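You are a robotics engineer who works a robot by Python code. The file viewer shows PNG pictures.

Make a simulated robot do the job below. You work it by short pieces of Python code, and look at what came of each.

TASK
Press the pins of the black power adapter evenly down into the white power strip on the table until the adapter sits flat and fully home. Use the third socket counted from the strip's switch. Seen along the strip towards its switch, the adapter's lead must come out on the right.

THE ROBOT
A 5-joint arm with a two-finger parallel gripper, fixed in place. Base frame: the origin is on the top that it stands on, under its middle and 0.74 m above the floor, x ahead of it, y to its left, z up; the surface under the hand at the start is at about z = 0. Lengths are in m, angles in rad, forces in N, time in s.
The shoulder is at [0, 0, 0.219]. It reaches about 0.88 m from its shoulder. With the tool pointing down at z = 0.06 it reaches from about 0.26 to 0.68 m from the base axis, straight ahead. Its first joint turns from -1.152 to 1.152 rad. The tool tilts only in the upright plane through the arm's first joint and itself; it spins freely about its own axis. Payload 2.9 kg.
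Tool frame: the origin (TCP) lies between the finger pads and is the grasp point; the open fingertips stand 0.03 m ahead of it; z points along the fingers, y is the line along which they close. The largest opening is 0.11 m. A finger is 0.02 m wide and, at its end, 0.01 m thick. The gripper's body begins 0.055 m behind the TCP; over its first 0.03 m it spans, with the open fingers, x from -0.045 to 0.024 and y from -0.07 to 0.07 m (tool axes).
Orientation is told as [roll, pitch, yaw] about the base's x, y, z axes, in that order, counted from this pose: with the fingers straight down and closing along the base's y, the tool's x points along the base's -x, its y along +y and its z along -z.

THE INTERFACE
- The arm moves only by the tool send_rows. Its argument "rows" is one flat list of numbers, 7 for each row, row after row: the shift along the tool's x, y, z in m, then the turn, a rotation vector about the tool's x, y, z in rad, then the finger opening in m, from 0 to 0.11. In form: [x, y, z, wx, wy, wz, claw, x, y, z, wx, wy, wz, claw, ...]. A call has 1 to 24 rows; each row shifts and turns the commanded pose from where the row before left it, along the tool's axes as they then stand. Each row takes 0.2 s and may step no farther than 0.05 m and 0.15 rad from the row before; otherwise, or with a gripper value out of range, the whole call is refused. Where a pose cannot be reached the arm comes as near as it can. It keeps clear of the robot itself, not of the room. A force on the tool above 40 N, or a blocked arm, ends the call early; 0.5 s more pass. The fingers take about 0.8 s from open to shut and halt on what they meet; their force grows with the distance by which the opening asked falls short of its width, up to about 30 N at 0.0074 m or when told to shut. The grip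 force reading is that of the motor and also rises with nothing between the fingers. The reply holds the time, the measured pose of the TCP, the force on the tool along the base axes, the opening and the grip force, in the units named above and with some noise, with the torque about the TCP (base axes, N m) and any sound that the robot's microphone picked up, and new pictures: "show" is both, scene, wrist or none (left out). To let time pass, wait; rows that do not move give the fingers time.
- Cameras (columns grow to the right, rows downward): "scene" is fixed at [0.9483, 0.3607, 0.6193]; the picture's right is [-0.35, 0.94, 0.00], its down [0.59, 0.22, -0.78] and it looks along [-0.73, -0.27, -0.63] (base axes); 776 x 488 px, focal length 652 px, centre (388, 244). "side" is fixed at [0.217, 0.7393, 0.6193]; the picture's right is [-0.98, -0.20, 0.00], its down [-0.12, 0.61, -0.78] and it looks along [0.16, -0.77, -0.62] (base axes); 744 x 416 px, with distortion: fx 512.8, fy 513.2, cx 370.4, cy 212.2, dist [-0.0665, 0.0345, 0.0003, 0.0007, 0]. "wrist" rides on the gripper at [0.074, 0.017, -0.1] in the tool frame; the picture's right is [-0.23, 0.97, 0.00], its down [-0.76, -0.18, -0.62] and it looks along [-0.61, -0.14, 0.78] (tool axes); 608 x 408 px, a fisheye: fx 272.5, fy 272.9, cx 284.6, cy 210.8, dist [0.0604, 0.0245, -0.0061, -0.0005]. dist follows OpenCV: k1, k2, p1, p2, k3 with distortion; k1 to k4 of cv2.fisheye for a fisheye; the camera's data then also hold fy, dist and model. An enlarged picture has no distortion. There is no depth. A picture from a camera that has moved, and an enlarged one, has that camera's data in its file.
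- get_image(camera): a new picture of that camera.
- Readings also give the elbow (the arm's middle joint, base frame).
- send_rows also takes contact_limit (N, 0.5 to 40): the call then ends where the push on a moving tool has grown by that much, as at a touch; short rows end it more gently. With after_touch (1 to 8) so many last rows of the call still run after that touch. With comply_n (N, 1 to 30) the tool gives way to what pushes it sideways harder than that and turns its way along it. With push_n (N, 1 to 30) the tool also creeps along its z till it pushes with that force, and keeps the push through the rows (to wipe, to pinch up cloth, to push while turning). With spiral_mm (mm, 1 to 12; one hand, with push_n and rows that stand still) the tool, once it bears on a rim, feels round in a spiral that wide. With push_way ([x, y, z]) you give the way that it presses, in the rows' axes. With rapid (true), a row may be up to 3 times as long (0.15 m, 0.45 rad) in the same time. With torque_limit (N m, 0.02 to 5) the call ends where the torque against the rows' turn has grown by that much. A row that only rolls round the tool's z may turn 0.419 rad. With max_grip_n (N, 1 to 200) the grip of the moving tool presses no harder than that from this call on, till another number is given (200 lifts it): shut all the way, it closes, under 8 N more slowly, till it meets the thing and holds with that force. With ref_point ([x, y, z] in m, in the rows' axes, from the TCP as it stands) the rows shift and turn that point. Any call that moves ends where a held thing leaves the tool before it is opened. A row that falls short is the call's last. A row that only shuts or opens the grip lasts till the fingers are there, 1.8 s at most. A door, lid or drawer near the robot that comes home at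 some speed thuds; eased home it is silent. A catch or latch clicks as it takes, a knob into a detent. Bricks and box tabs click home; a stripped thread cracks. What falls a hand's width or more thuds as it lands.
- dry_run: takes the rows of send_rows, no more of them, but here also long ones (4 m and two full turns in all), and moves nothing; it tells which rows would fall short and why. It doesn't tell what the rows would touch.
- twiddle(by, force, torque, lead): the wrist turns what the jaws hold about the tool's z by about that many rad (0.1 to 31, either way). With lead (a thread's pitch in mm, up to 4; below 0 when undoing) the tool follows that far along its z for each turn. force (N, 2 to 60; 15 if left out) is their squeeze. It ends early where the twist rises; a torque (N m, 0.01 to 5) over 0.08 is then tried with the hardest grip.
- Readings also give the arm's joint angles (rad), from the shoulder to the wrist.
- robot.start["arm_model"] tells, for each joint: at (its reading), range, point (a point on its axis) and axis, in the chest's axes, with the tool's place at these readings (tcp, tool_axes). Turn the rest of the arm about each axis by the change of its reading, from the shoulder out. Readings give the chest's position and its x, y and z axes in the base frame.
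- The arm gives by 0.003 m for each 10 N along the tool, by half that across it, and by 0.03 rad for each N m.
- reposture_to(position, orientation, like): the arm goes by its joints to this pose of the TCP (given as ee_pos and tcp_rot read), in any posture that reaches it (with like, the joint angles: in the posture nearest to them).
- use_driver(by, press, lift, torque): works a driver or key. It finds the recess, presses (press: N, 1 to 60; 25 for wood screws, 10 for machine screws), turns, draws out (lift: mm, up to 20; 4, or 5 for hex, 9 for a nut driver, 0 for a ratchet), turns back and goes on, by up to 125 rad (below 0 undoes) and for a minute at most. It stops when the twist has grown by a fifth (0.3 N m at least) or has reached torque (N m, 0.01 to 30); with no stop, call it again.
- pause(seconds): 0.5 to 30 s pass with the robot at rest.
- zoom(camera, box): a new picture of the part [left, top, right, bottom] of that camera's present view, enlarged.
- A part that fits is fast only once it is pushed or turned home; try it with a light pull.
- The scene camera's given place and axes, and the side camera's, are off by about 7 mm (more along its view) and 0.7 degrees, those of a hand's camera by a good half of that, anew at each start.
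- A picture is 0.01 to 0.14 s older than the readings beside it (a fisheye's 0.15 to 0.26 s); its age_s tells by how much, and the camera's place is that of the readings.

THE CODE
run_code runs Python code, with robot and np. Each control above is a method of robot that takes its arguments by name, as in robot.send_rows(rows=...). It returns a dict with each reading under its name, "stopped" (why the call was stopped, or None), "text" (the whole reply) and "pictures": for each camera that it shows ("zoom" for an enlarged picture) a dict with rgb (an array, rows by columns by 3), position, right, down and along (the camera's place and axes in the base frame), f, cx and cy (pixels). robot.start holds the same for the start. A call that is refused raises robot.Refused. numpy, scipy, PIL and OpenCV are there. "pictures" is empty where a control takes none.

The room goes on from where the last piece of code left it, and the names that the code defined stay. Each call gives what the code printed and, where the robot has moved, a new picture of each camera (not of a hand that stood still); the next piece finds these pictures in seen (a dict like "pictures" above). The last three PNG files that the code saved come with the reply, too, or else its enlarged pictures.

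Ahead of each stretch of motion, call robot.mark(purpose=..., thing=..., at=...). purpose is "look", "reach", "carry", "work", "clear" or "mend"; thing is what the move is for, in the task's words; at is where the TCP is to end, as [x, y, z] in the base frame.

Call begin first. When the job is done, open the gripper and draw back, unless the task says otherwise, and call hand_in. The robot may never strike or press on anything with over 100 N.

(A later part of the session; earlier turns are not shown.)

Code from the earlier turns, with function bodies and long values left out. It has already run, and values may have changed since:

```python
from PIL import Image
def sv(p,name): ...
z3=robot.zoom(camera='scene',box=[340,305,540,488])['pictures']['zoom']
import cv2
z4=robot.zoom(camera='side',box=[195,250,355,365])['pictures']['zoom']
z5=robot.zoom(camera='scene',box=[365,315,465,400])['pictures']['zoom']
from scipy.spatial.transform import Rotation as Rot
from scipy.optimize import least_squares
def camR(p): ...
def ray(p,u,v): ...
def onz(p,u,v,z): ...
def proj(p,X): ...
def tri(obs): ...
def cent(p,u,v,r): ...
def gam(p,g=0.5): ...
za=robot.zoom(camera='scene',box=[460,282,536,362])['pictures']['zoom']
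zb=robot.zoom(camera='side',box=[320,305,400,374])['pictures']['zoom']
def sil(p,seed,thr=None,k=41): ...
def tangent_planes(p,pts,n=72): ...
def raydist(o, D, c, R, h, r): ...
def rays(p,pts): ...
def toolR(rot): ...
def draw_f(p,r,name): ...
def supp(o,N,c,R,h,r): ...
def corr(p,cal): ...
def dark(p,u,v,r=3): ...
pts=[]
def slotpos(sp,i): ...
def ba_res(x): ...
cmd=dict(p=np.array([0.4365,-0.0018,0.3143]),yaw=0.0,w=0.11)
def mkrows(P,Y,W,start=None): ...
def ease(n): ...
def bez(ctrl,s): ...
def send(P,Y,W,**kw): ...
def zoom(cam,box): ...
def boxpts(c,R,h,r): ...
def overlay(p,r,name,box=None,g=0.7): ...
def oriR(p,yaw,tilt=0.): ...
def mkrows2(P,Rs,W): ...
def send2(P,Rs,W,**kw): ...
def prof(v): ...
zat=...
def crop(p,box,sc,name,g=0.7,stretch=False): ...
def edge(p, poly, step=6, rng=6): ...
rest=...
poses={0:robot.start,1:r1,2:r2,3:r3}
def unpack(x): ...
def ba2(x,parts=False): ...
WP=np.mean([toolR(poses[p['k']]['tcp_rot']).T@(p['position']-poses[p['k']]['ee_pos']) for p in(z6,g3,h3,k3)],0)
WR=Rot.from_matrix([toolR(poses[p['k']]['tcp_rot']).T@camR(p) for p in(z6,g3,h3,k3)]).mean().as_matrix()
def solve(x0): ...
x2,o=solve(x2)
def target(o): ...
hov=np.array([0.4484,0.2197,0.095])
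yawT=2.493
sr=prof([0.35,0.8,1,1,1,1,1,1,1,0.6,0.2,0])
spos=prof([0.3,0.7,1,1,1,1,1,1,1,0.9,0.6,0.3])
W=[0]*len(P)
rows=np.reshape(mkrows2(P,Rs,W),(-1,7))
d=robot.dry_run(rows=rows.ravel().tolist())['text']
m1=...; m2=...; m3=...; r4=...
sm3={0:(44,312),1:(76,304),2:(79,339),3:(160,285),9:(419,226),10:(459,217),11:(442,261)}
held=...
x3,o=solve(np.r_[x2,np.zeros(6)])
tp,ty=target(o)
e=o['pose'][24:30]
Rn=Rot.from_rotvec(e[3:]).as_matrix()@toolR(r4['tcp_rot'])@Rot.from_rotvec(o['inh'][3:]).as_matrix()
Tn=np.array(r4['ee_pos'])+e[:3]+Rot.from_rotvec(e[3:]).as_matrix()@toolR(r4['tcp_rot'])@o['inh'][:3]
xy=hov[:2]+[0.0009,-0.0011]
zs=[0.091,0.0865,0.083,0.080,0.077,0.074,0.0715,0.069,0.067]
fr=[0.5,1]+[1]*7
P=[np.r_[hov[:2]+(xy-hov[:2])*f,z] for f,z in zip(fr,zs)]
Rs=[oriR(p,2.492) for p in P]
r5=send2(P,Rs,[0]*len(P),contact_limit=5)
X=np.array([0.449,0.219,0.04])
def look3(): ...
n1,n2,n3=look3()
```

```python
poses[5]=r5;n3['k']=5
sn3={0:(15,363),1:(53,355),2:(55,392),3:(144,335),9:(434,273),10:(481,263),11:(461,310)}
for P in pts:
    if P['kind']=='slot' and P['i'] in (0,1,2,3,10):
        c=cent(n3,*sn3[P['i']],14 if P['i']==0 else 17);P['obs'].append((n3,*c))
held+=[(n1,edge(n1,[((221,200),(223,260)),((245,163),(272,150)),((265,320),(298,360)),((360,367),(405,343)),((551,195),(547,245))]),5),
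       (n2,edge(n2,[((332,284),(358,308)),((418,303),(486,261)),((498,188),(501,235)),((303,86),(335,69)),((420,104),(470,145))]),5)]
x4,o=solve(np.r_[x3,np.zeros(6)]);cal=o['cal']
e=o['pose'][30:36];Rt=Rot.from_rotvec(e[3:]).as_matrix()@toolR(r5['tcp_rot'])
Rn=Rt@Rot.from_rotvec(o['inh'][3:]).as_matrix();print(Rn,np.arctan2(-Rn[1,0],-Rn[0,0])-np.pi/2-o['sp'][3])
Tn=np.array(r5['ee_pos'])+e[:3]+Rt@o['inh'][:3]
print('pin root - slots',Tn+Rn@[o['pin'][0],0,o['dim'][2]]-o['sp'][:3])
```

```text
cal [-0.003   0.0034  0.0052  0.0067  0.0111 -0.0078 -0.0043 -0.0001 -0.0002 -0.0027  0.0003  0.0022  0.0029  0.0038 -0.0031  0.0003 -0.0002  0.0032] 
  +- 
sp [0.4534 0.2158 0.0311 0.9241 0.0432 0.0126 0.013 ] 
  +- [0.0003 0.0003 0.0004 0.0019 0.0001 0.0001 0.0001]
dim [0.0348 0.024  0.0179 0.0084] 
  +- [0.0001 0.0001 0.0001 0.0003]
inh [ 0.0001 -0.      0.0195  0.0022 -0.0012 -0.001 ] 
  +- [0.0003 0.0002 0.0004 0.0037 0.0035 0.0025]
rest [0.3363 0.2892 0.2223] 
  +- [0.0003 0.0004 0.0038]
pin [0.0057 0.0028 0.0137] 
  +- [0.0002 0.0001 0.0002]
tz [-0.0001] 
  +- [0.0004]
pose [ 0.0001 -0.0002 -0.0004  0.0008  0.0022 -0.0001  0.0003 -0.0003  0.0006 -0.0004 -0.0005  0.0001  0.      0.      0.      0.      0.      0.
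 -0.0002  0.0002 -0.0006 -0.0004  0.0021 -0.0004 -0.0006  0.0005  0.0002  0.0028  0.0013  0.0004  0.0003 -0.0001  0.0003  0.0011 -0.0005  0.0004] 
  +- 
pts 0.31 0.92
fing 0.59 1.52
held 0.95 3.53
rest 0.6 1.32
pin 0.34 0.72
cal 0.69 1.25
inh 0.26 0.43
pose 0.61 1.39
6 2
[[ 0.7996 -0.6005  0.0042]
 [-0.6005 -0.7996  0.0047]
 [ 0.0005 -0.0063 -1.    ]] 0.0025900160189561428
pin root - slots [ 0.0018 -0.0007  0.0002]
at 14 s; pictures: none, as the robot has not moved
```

```python
print(np.round(ba2(x4,True)['held'][-20:],1))
def strip_in_tool(p,obs):
    q=dict(p);q['position']=WP.copy();q['right'],q['down'],q['along']=WR.T;q=corr(q,cal)
    sp0=o['sp'].copy();sp0[:4]=0
    B=toolR([0,0,np.pi/2]).T
    def f(x): return np.r_[np.concatenate([proj(q,x[:3]+Rot.from_rotvec(x[3:]).as_matrix()@B@slotpos(sp0,i))[0]-c for i,c in obs])/0.4,x[3:5]/0.003]
    s=least_squares(f,[0.006,0,0.05,0,0,0]);return s.x,np.std(s.fun)
for p in (m3,n3):
    obs=[(P['i'],np.array(ob[1:])) for P in pts if P['kind']=='slot' for ob in P['obs'] if ob[0] is p]
    print(strip_in_tool(p,obs))
def ad_world(hs,free=False):
    def f(x):
        R=Rot.from_rotvec(x[3:]).as_matrix()@toolR([0,0,o['sp'][3]+np.pi/2])
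        return np.r_[np.concatenate([raydist(corr(p,cal)['position'],rays(corr(p,cal),E),x[:3],R,o['dim'][:3],o['dim'][3])/0.0003 for p,E,*_ in hs]),x[3:]/(0.1 if free else 0.004)]
    s=least_squares(f,[0.449,0.219,0.06,0,0,0],x_scale='jac');s=least_squares(f,s.x,loss='soft_l1',x_scale='jac');x=s.x
    R=Rot.from_rotvec(x[3:]).as_matrix()@toolR([0,0,o['sp'][3]+np.pi/2])
    return x,x[:3]+R@[o['pin'][0],0,o['dim'][2]]-o['sp'][:3],np.std(s.fun)
print(ad_world(held[4:6]));print(ad_world(held[7:9]))
# strip face plate corners -> where is the centre line relative to the paired slots
a=np.array([np.cos(o['sp'][3]),np.sin(o['sp'][3]),0]);l=np.array([-a[1],a[0],0])
for p,uv in[(z5,(173,90)),(z5,(300,33)),(z4,(208,234)),(z4,(246,281)),(z4,(584,78)),(z3,(451,336)),(z3,(514,301))]:
    d=onz(corr(p,cal),*uv,o['sp'][2])-o['sp'][:3];print(round(d@a,4),round(d@l,4))
```

```text
[-0.1  0.2  0.   0.7  1.7  1.7  1.6  1.  -0.8 -0.8  1.4  0.1  1.7  1.2 -0.4  0.5  3.5 -1.2  0.7  0.9]
(array([ 0.0072,  0.0004,  0.0655, -0.0006,  0.0001,  0.0023]), np.float64(0.14142425265058792))
(array([ 0.0038,  0.0004,  0.038 , -0.001 ,  0.0001,  0.0024]), np.float64(0.21628989261595402))
(array([ 0.448 ,  0.2201,  0.0766, -0.0006, -0.0002, -0.0009]), array([-0.0009,  0.0008,  0.0276]), np.float64(0.4299402989938952))
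(array([ 0.4505,  0.2182,  0.0487, -0.0006, -0.0003, -0.0003]), array([ 0.0017, -0.001 , -0.0003]), np.float64(1.0529972247577903))
-0.0642 -0.01
-0.0641 0.0225
0.1074 -0.0096
0.1081 0.0222
-0.0645 0.0226
0.1077 -0.0103
0.1081 0.0216
at 14 s; pictures: none, as the robot has not moved
```

```python
xy2=xy+np.array([-0.0010,0.0007])
P=[np.r_[xy2,z] for z in (0.067,0.066,0.065,0.064,0.063)];Rs=[oriR(p,2.492) for p in P]
r6=send2(P,Rs,[0]*len(P),contact_limit=5);print(r6['stopped'])
p1,p2,p3=look3()
def wobs(p):
    return [(i,cent(p,*sn3[i],14 if i==0 else 17)) for i in (0,1,2,3,10)]
print(strip_in_tool(p3,wobs(p3)))
```

```text
time_s: 15.2
ee_pos: [0.4488, 0.2188, 0.0679]
tcp_rot: [-0.001, 0.002, 2.496]
force: [-0.2, 0.1, 1.2]
wrist_torque: [-0.02, 0.01, -0.03]
gripper_width: 0.0468
grasp_force: 30.0
joint angles: [-0.454, 0.642, 0.0, 1.658, 0.0, 0.838, -2.04]
elbow: [0.2077, 0.102, 0.4742]
joints allow a turn about the tool's z of: [4.887, -0.873]
chest position: [0.0007, 0.0001, 0.2188]
chest axes: [[1.0, 0.0, 0.0], [0.0, 1.0, 0.0], [0.0, 0.0, 1.0]]
stopped in row 5: the force on the tool changed by as much as was asked; the commanded pose now lies on the row's line, as far along as the tool got
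stopped in row 5: the force on the tool changed by as much as was asked; the commanded pose now lies on the row's line, as far along as the tool got
(array([ 0.0062,  0.0004,  0.0369, -0.0016,  0.0002,  0.0005]), np.float64(0.4380451613066666))
at 15 s; pictures: scene, wrist, side, g1.png, g2.png, g3.png
```

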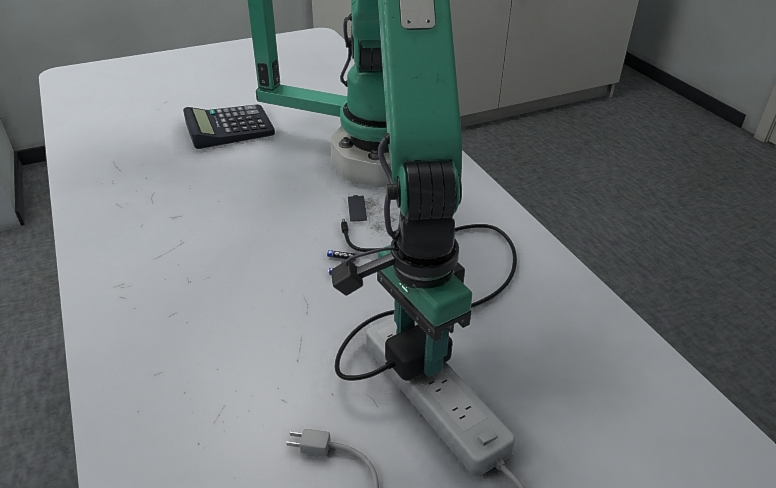

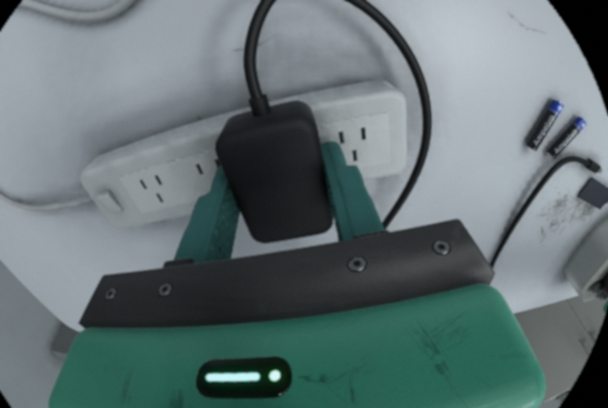

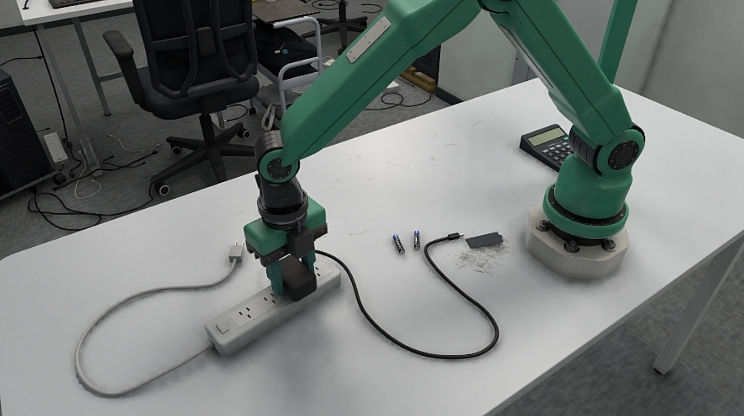

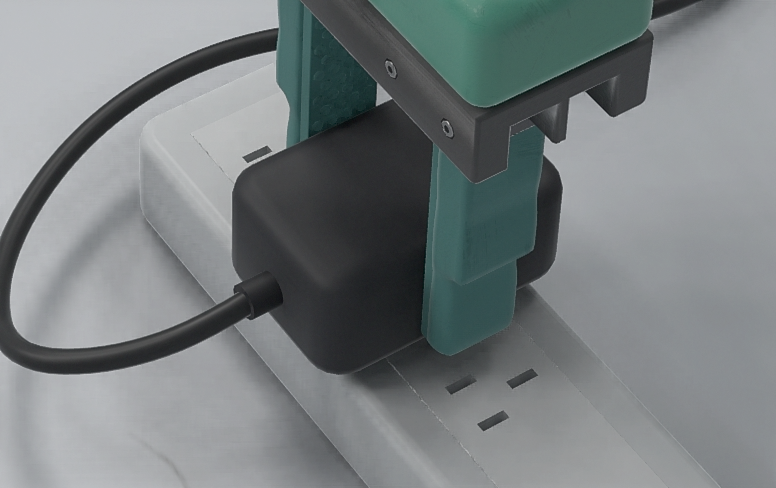

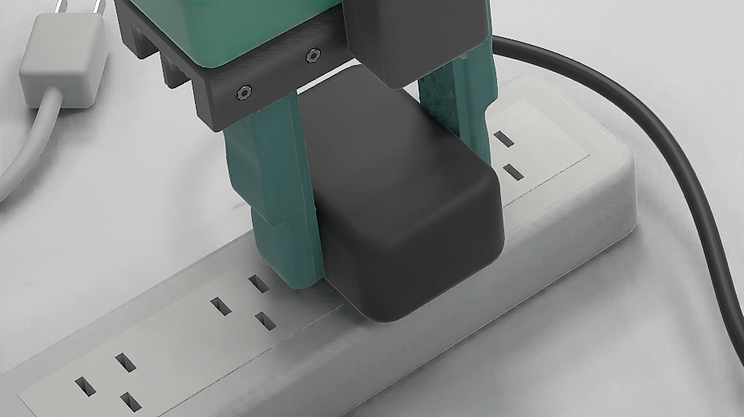

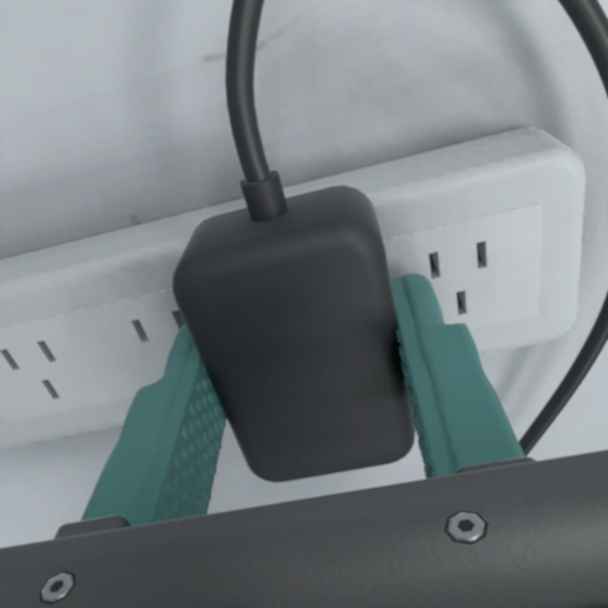

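```python
r7=robot.send_rows(rows=[0,0,0,0,0,0,0]*8,push_n=26);print(r7['text'])
q1,q2,q3=look3()
sn3={1:(46,351),2:(51,389),3:(140,330),9:(434,264),10:(482,254),11:(461,302)}
def wobs(p): return [(i,cent(p,*sn3[i],18)) for i in (1,2,3,10)]
print(strip_in_tool(p3,wobs(p3)));print(strip_in_tool(q3,wobs(q3)))
```

```text
time_s: 16.9
ee_pos: [0.4499, 0.2178, 0.0664]
tcp_rot: [-0.001, 0.0, 2.496]
force: [-2.0, -5.6, 25.7]
mean force: [-1.77, -3.76, 19.38]
wrist_torque: [-0.35, 0.23, 0.04]
gripper_width: 0.0468
grasp_force: 30.2
joint angles: [-0.454, 0.646, 0.0, 1.656, 0.0, 0.838, -2.042]
elbow: [0.2041, 0.0976, 0.4744]
joints allow a turn about the tool's z of: [4.887, -0.873]
chest position: [0.0007, 0.0001, 0.2188]
chest axes: [[1.0, 0.0, 0.0003], [0.0, 1.0, 0.0001], [-0.0003, -0.0001, 1.0]]
heard: snap
(array([ 0.0065,  0.0005,  0.0369, -0.0008,  0.0002, -0.0035]), np.float64(0.2654489711515965))
(array([ 0.006 ,  0.0002,  0.0357, -0.0003,  0.0001, -0.0043]), np.float64(0.13045929407587478))
at 17 s; pictures: scene, wrist, side, g1.png, g2.png, g3.png
```

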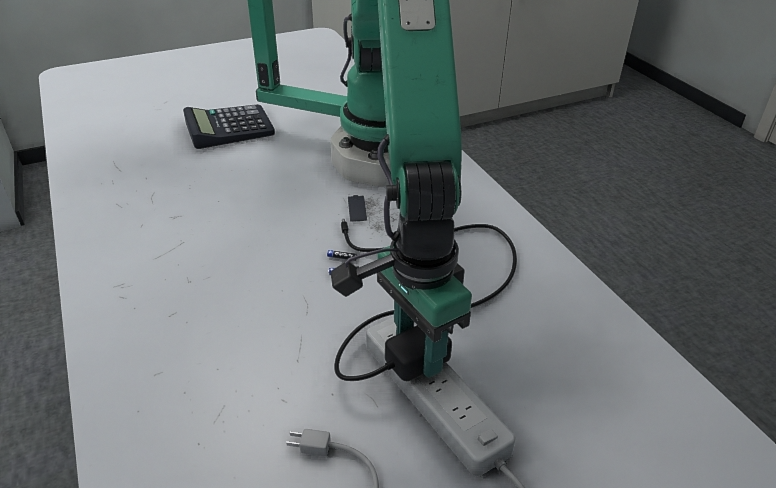

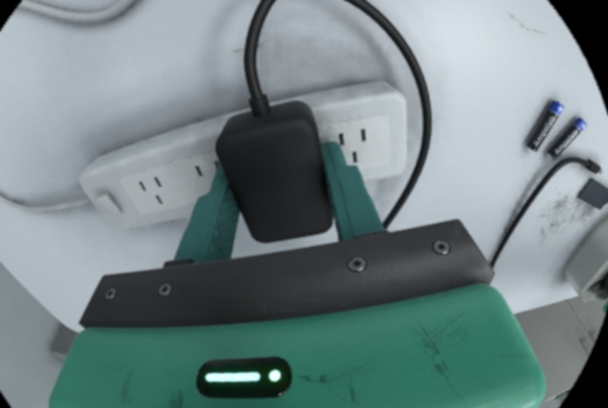

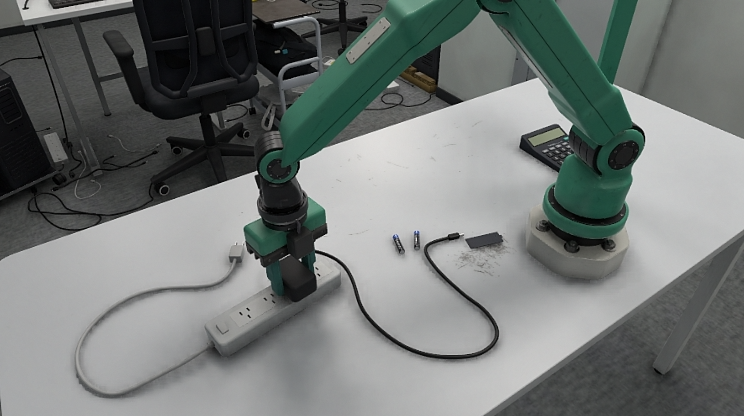

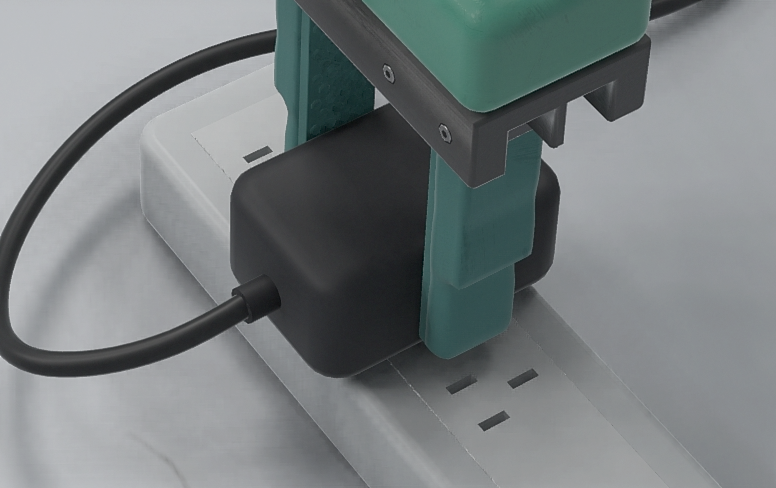

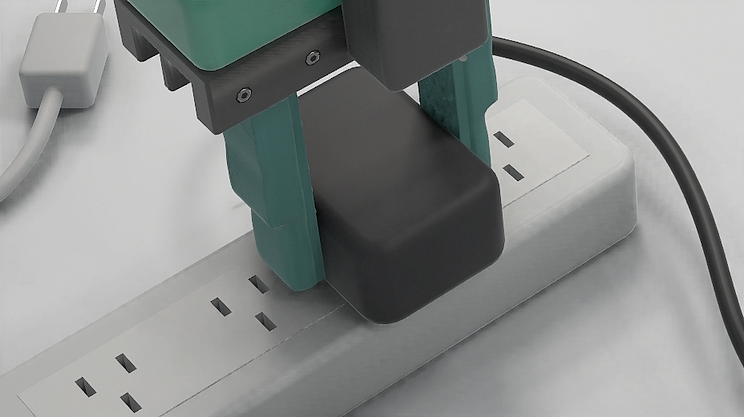

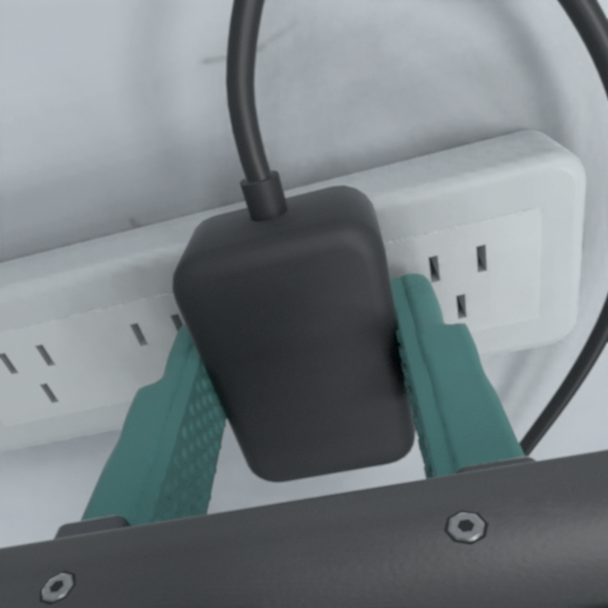

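```python
robot.mark(purpose='work',thing='black power adapter (light pull to check that it holds)',at=[0.449,0.219,0.0675])
def up(ds): 
    r=robot.send_rows(rows=sum([[0,0,-d,0,0,0,0] for d in ds],[]));print(r['ee_pos'],r['force'],r.get('mean force'),r['wrist_torque'],r.get('heard'),r['stopped']);return r
r8=up([0.003,0.003,0.002,0.001,0,0])
u3=zoom('wrist',[150,60,410,270]);print(strip_in_tool(u3,wobs(u3)))
```

```text
[0.4499, 0.2179, 0.0664] [0.3, -4.4, 7.0] [-0.3, -4.05, 6.96] [-0.28, 0.01, 0.02] None None
(array([ 0.0061,  0.0002,  0.0357, -0.0002,  0.0001, -0.0043]), np.float64(0.17602545888937576))
at 18 s; pictures: scene, wrist, side, 060_zoom.png
```

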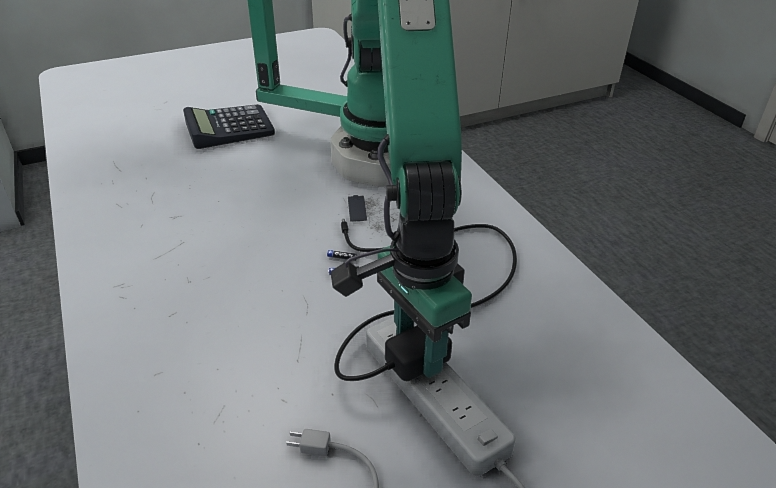

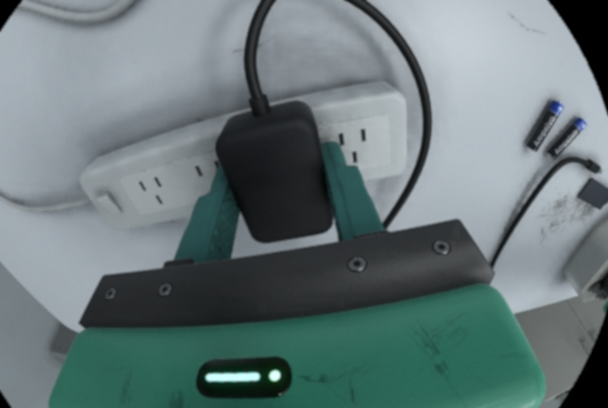

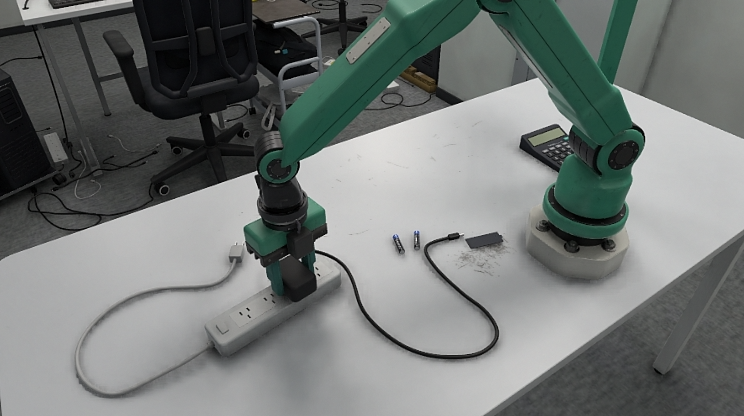

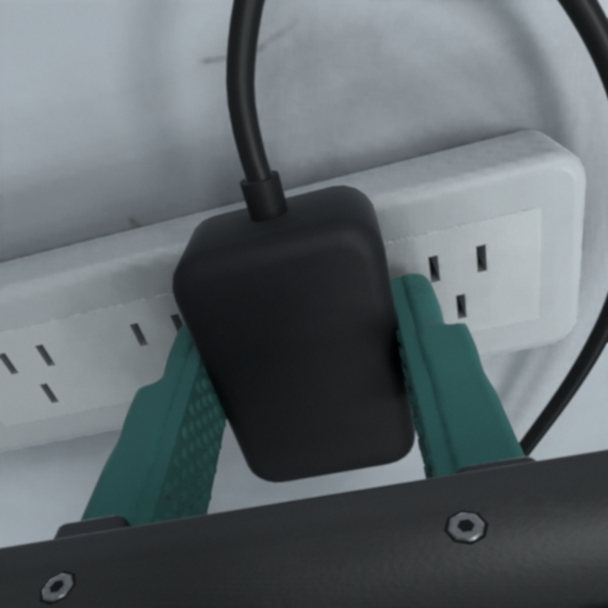

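```python
Rt=toolR([0,0,2.494]);dl=Rt.T@np.array([0.0002,-0.0006,0])
r9=robot.send_rows(rows=[float(dl[0]),float(dl[1]),-0.0025,0,0,0,0, 0,0,-0.0017,0,0,0,0, 0,0,-0.001,0,0,0,0]+[0]*14);print(r9['text'])
u1,u2,u3=look3();print(strip_in_tool(u3,wobs(u3)))
```

```text
time_s: 19.4
ee_pos: [0.45, 0.2197, 0.068]
tcp_rot: [0.001, 0.0, 2.496]
force: [0.4, 0.6, -3.3]
mean force: [-0.47, -0.07, -3.41]
wrist_torque: [-0.08, 0.08, 0.01]
gripper_width: 0.0468
grasp_force: 29.7
joint angles: [-0.454, 0.644, 0.0, 1.655, 0.0, 0.843, -2.042]
elbow: [0.2021, 0.1026, 0.4736]
joints allow a turn about the tool's z of: [4.887, -0.873]
chest position: [0.0007, 0.0001, 0.2188]
chest axes: [[1.0, 0.0, 0.0], [0.0, 1.0, 0.0], [0.0, 0.0, 1.0]]
(array([ 0.006 ,  0.0001,  0.0357, -0.0002,  0.0001, -0.0042]), np.float64(0.18486110881258025))
at 19 s; pictures: scene, wrist, side, g1.png, g2.png, g3.png
```

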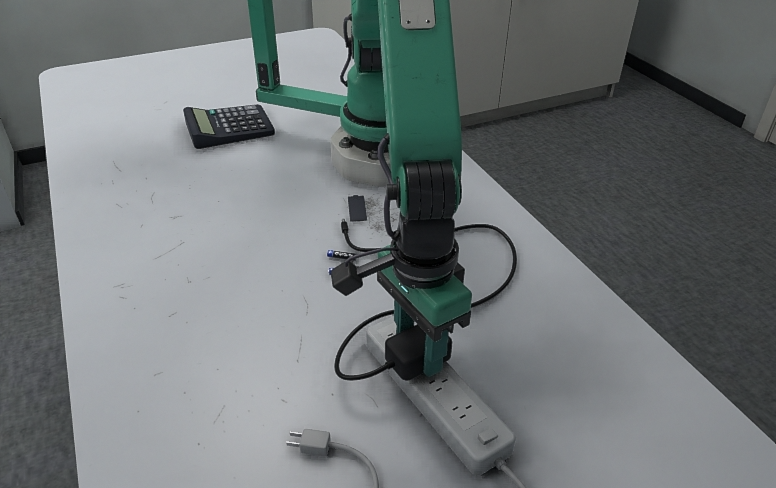

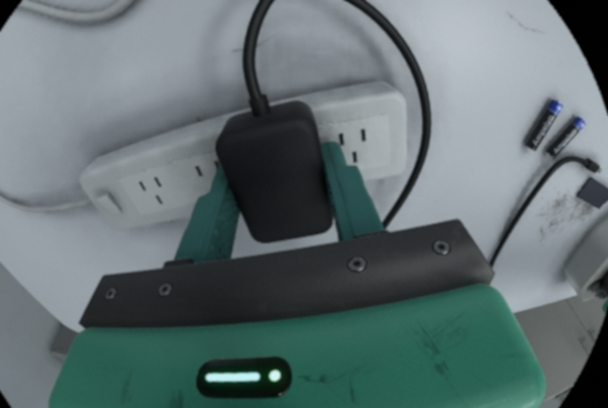

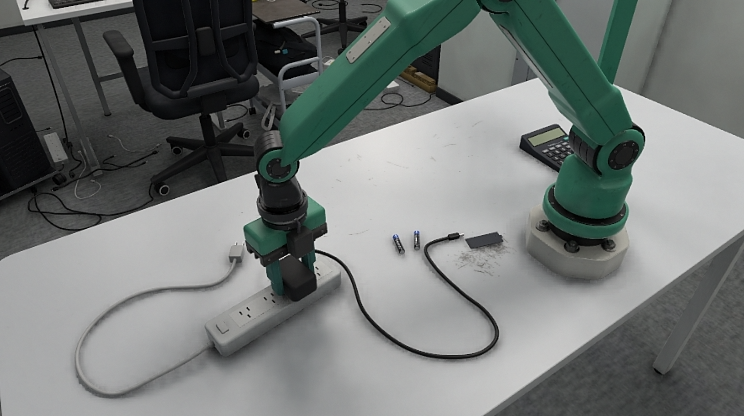

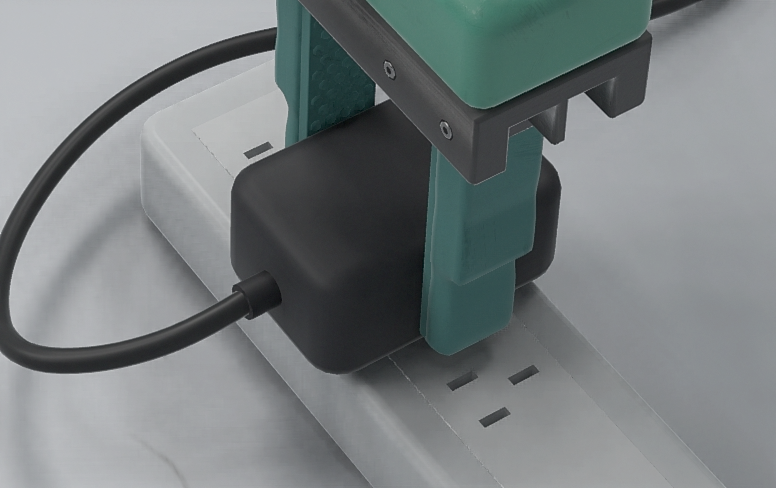

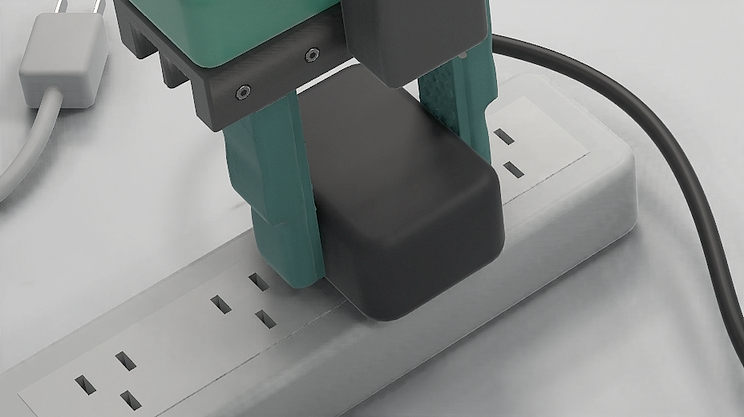

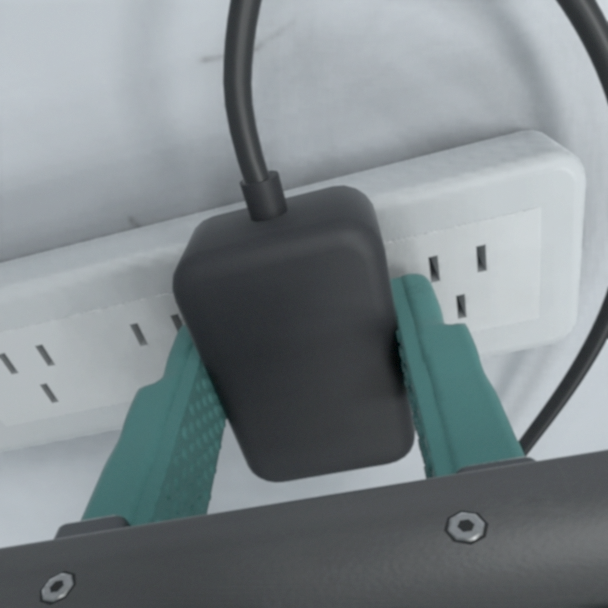

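```python
robot.mark(purpose='clear',thing='black power adapter',at=[0.449,0.219,0.19])
rows=[0,0,0.002,0,0,0,0, 0,0,0.001,0,0,0,0, 0,0,0,0,0,0,0.068]
for d,w in zip([0.008,0.02,0.03,0.032,0.024,0.011],[0.068,0.068,0.068,0.078,0.088,0.095]): rows+=[0,0,-d,0,0,0,w]
r10=robot.send_rows(rows=rows);print(r10['text'])
v1=zoom('scene',[320,290,540,488]);v2=zoom('side',[195,235,365,365]);v3=zoom('wrist',[150,60,410,270])
for p,nm in((v1,'g1'),(v2,'g2'),(v3,'g3')): Image.fromarray(gam(p,0.7)).save(nm+'.png')
```

```text
time_s: 21.9
ee_pos: [0.4491, 0.2188, 0.191]
tcp_rot: [-0.003, 0.002, 2.496]
force: [0.3, -0.6, -0.6]
wrist_torque: [0.0, -0.01, -0.01]
gripper_width: 0.095
grasp_force: 0.0
joint angles: [-0.454, 0.466, 0.0, 1.546, 0.0, 1.126, -2.042]
elbow: [0.1616, 0.077, 0.5102]
joints allow a turn about the tool's z of: [4.887, -0.873]
chest position: [0.0007, 0.0001, 0.2188]
chest axes: [[1.0, 0.0, 0.0], [0.0, 1.0, 0.0], [0.0, 0.0, 1.0]]
at 22 s; pictures: scene, wrist, side, g1.png, g2.png, g3.png
```

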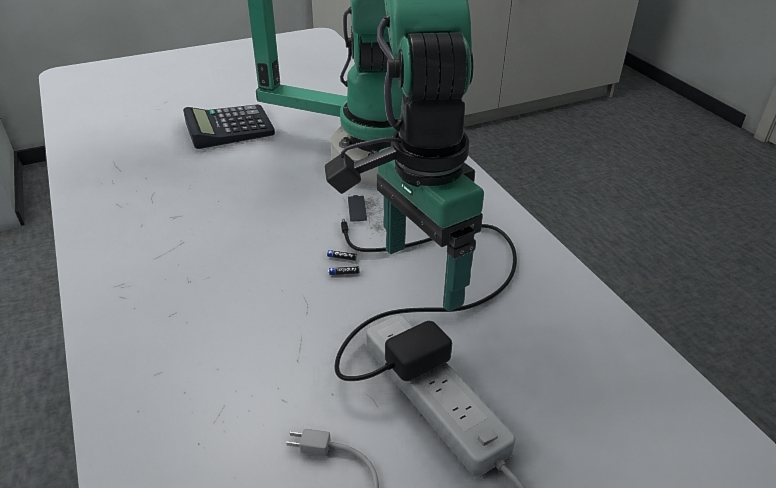

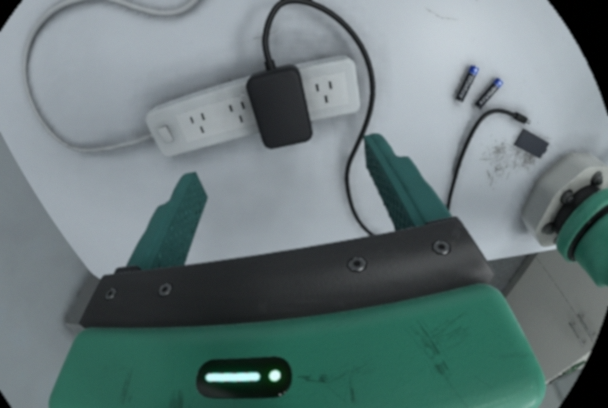

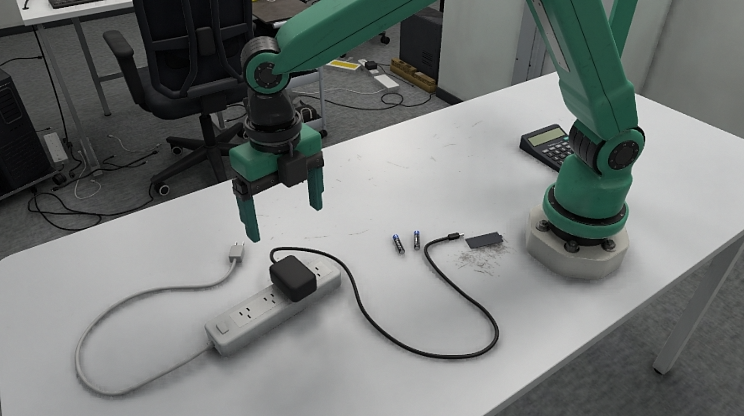

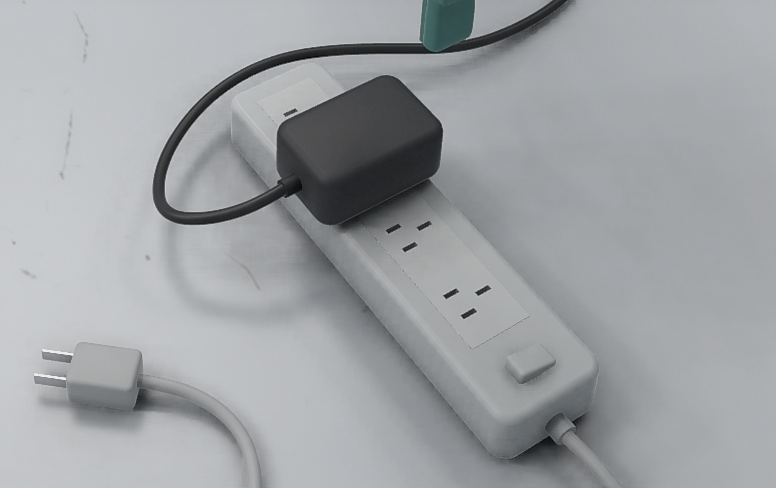

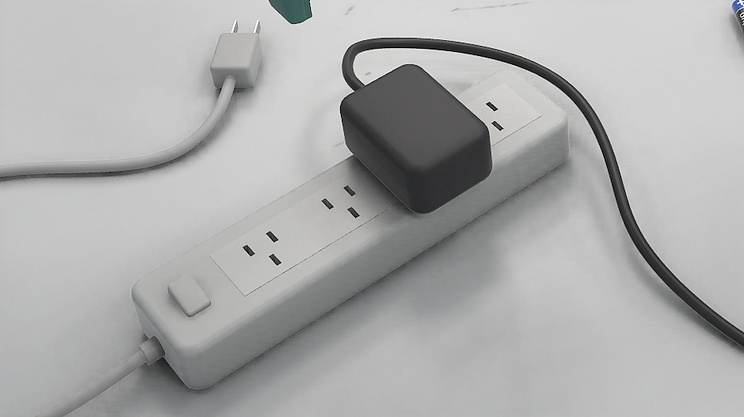

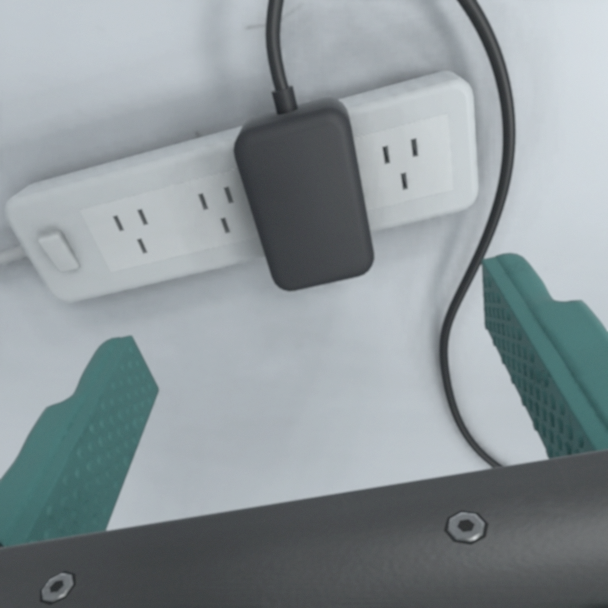

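```python
w1=zat('scene',np.array([0.449,0.219,0.045]),60,46);w2=zat('side',np.array([0.449,0.219,0.045]),48,36)
cc=np.array([0.4491,0.2195,o['sp'][2]+0.0163]);RR=toolR([0,0,o['sp'][3]+np.pi/2])
hs=[]
for p in (w1,w2):
    q=corr(p,cal);H=cv2.convexHull(proj(q,boxpts(cc,RR,o['dim'][:3],o['dim'][3])).astype(np.float32))[:,0]
    segs=[(a+(b-a)*.15,a+(b-a)*.85) for a,b in zip(H,np.roll(H,-1,0)) if np.linalg.norm(b-a)>40]
    hs.append((p,edge(p,segs,rng=7)))
x,d,sdv=ad_world(hs,True);print(x,d,sdv)
def rest_fit():
    f=lambda x:np.concatenate([raydist(corr(p,cal)['position'],rays(corr(p,cal),E),x[:3],toolR([0,0,x[3]]),o['dim'][:3],o['dim'][3])/0.0003 for p,E in [(za,np.r_[rest[0][1],[[310,381],[440,393]]]),(zb,np.r_[rest[1][1],[[230,313],[450,309]]])]])
    return least_squares(f,[0.336,0.289,0.017,0.222],x_scale='jac').x
print('centre over table at start',rest_fit()[2],'centre over strip face now',x[2]-o['sp'][2])
overlay(w1,r10,'g1.png',(cc,RR,o['dim'][:3],o['dim'][3]));overlay(w2,r10,'g2.png',(cc,RR,o['dim'][:3],o['dim'][3]))
```

```text
[ 0.4495  0.2192  0.0476  0.001   0.0118 -0.0062] [ 0.0004  0.     -0.0014] 1.3404086091575305
centre over table at start 0.017704822354989245 centre over strip face now 0.016506251819693635
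at 22 s; pictures: g1.png, g2.png
```

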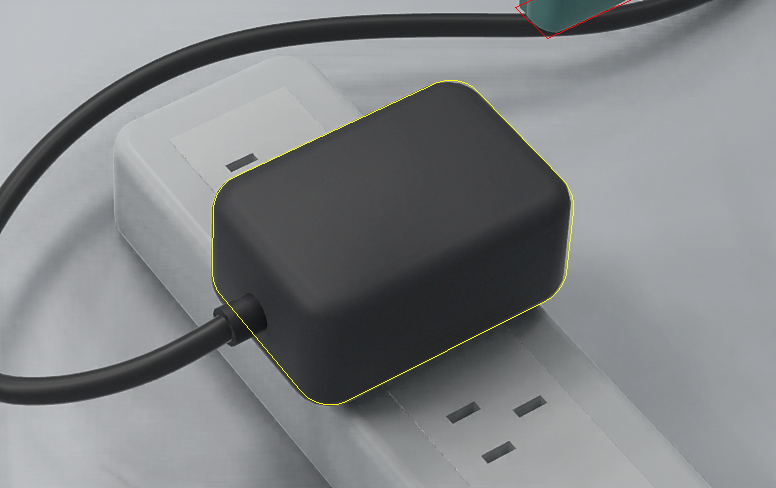

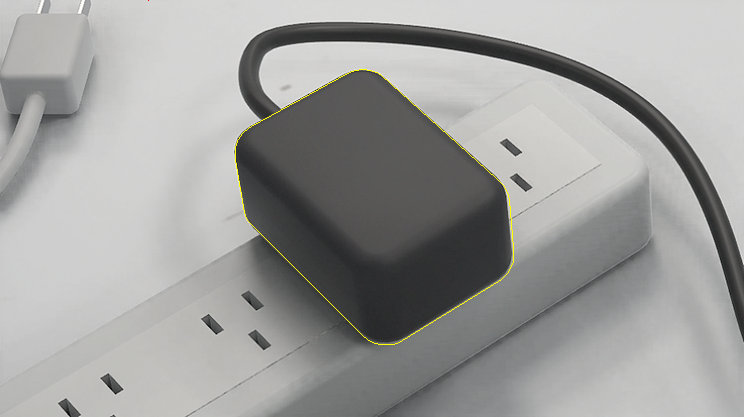

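Request:
hand_in()

```text
Handed in.
```

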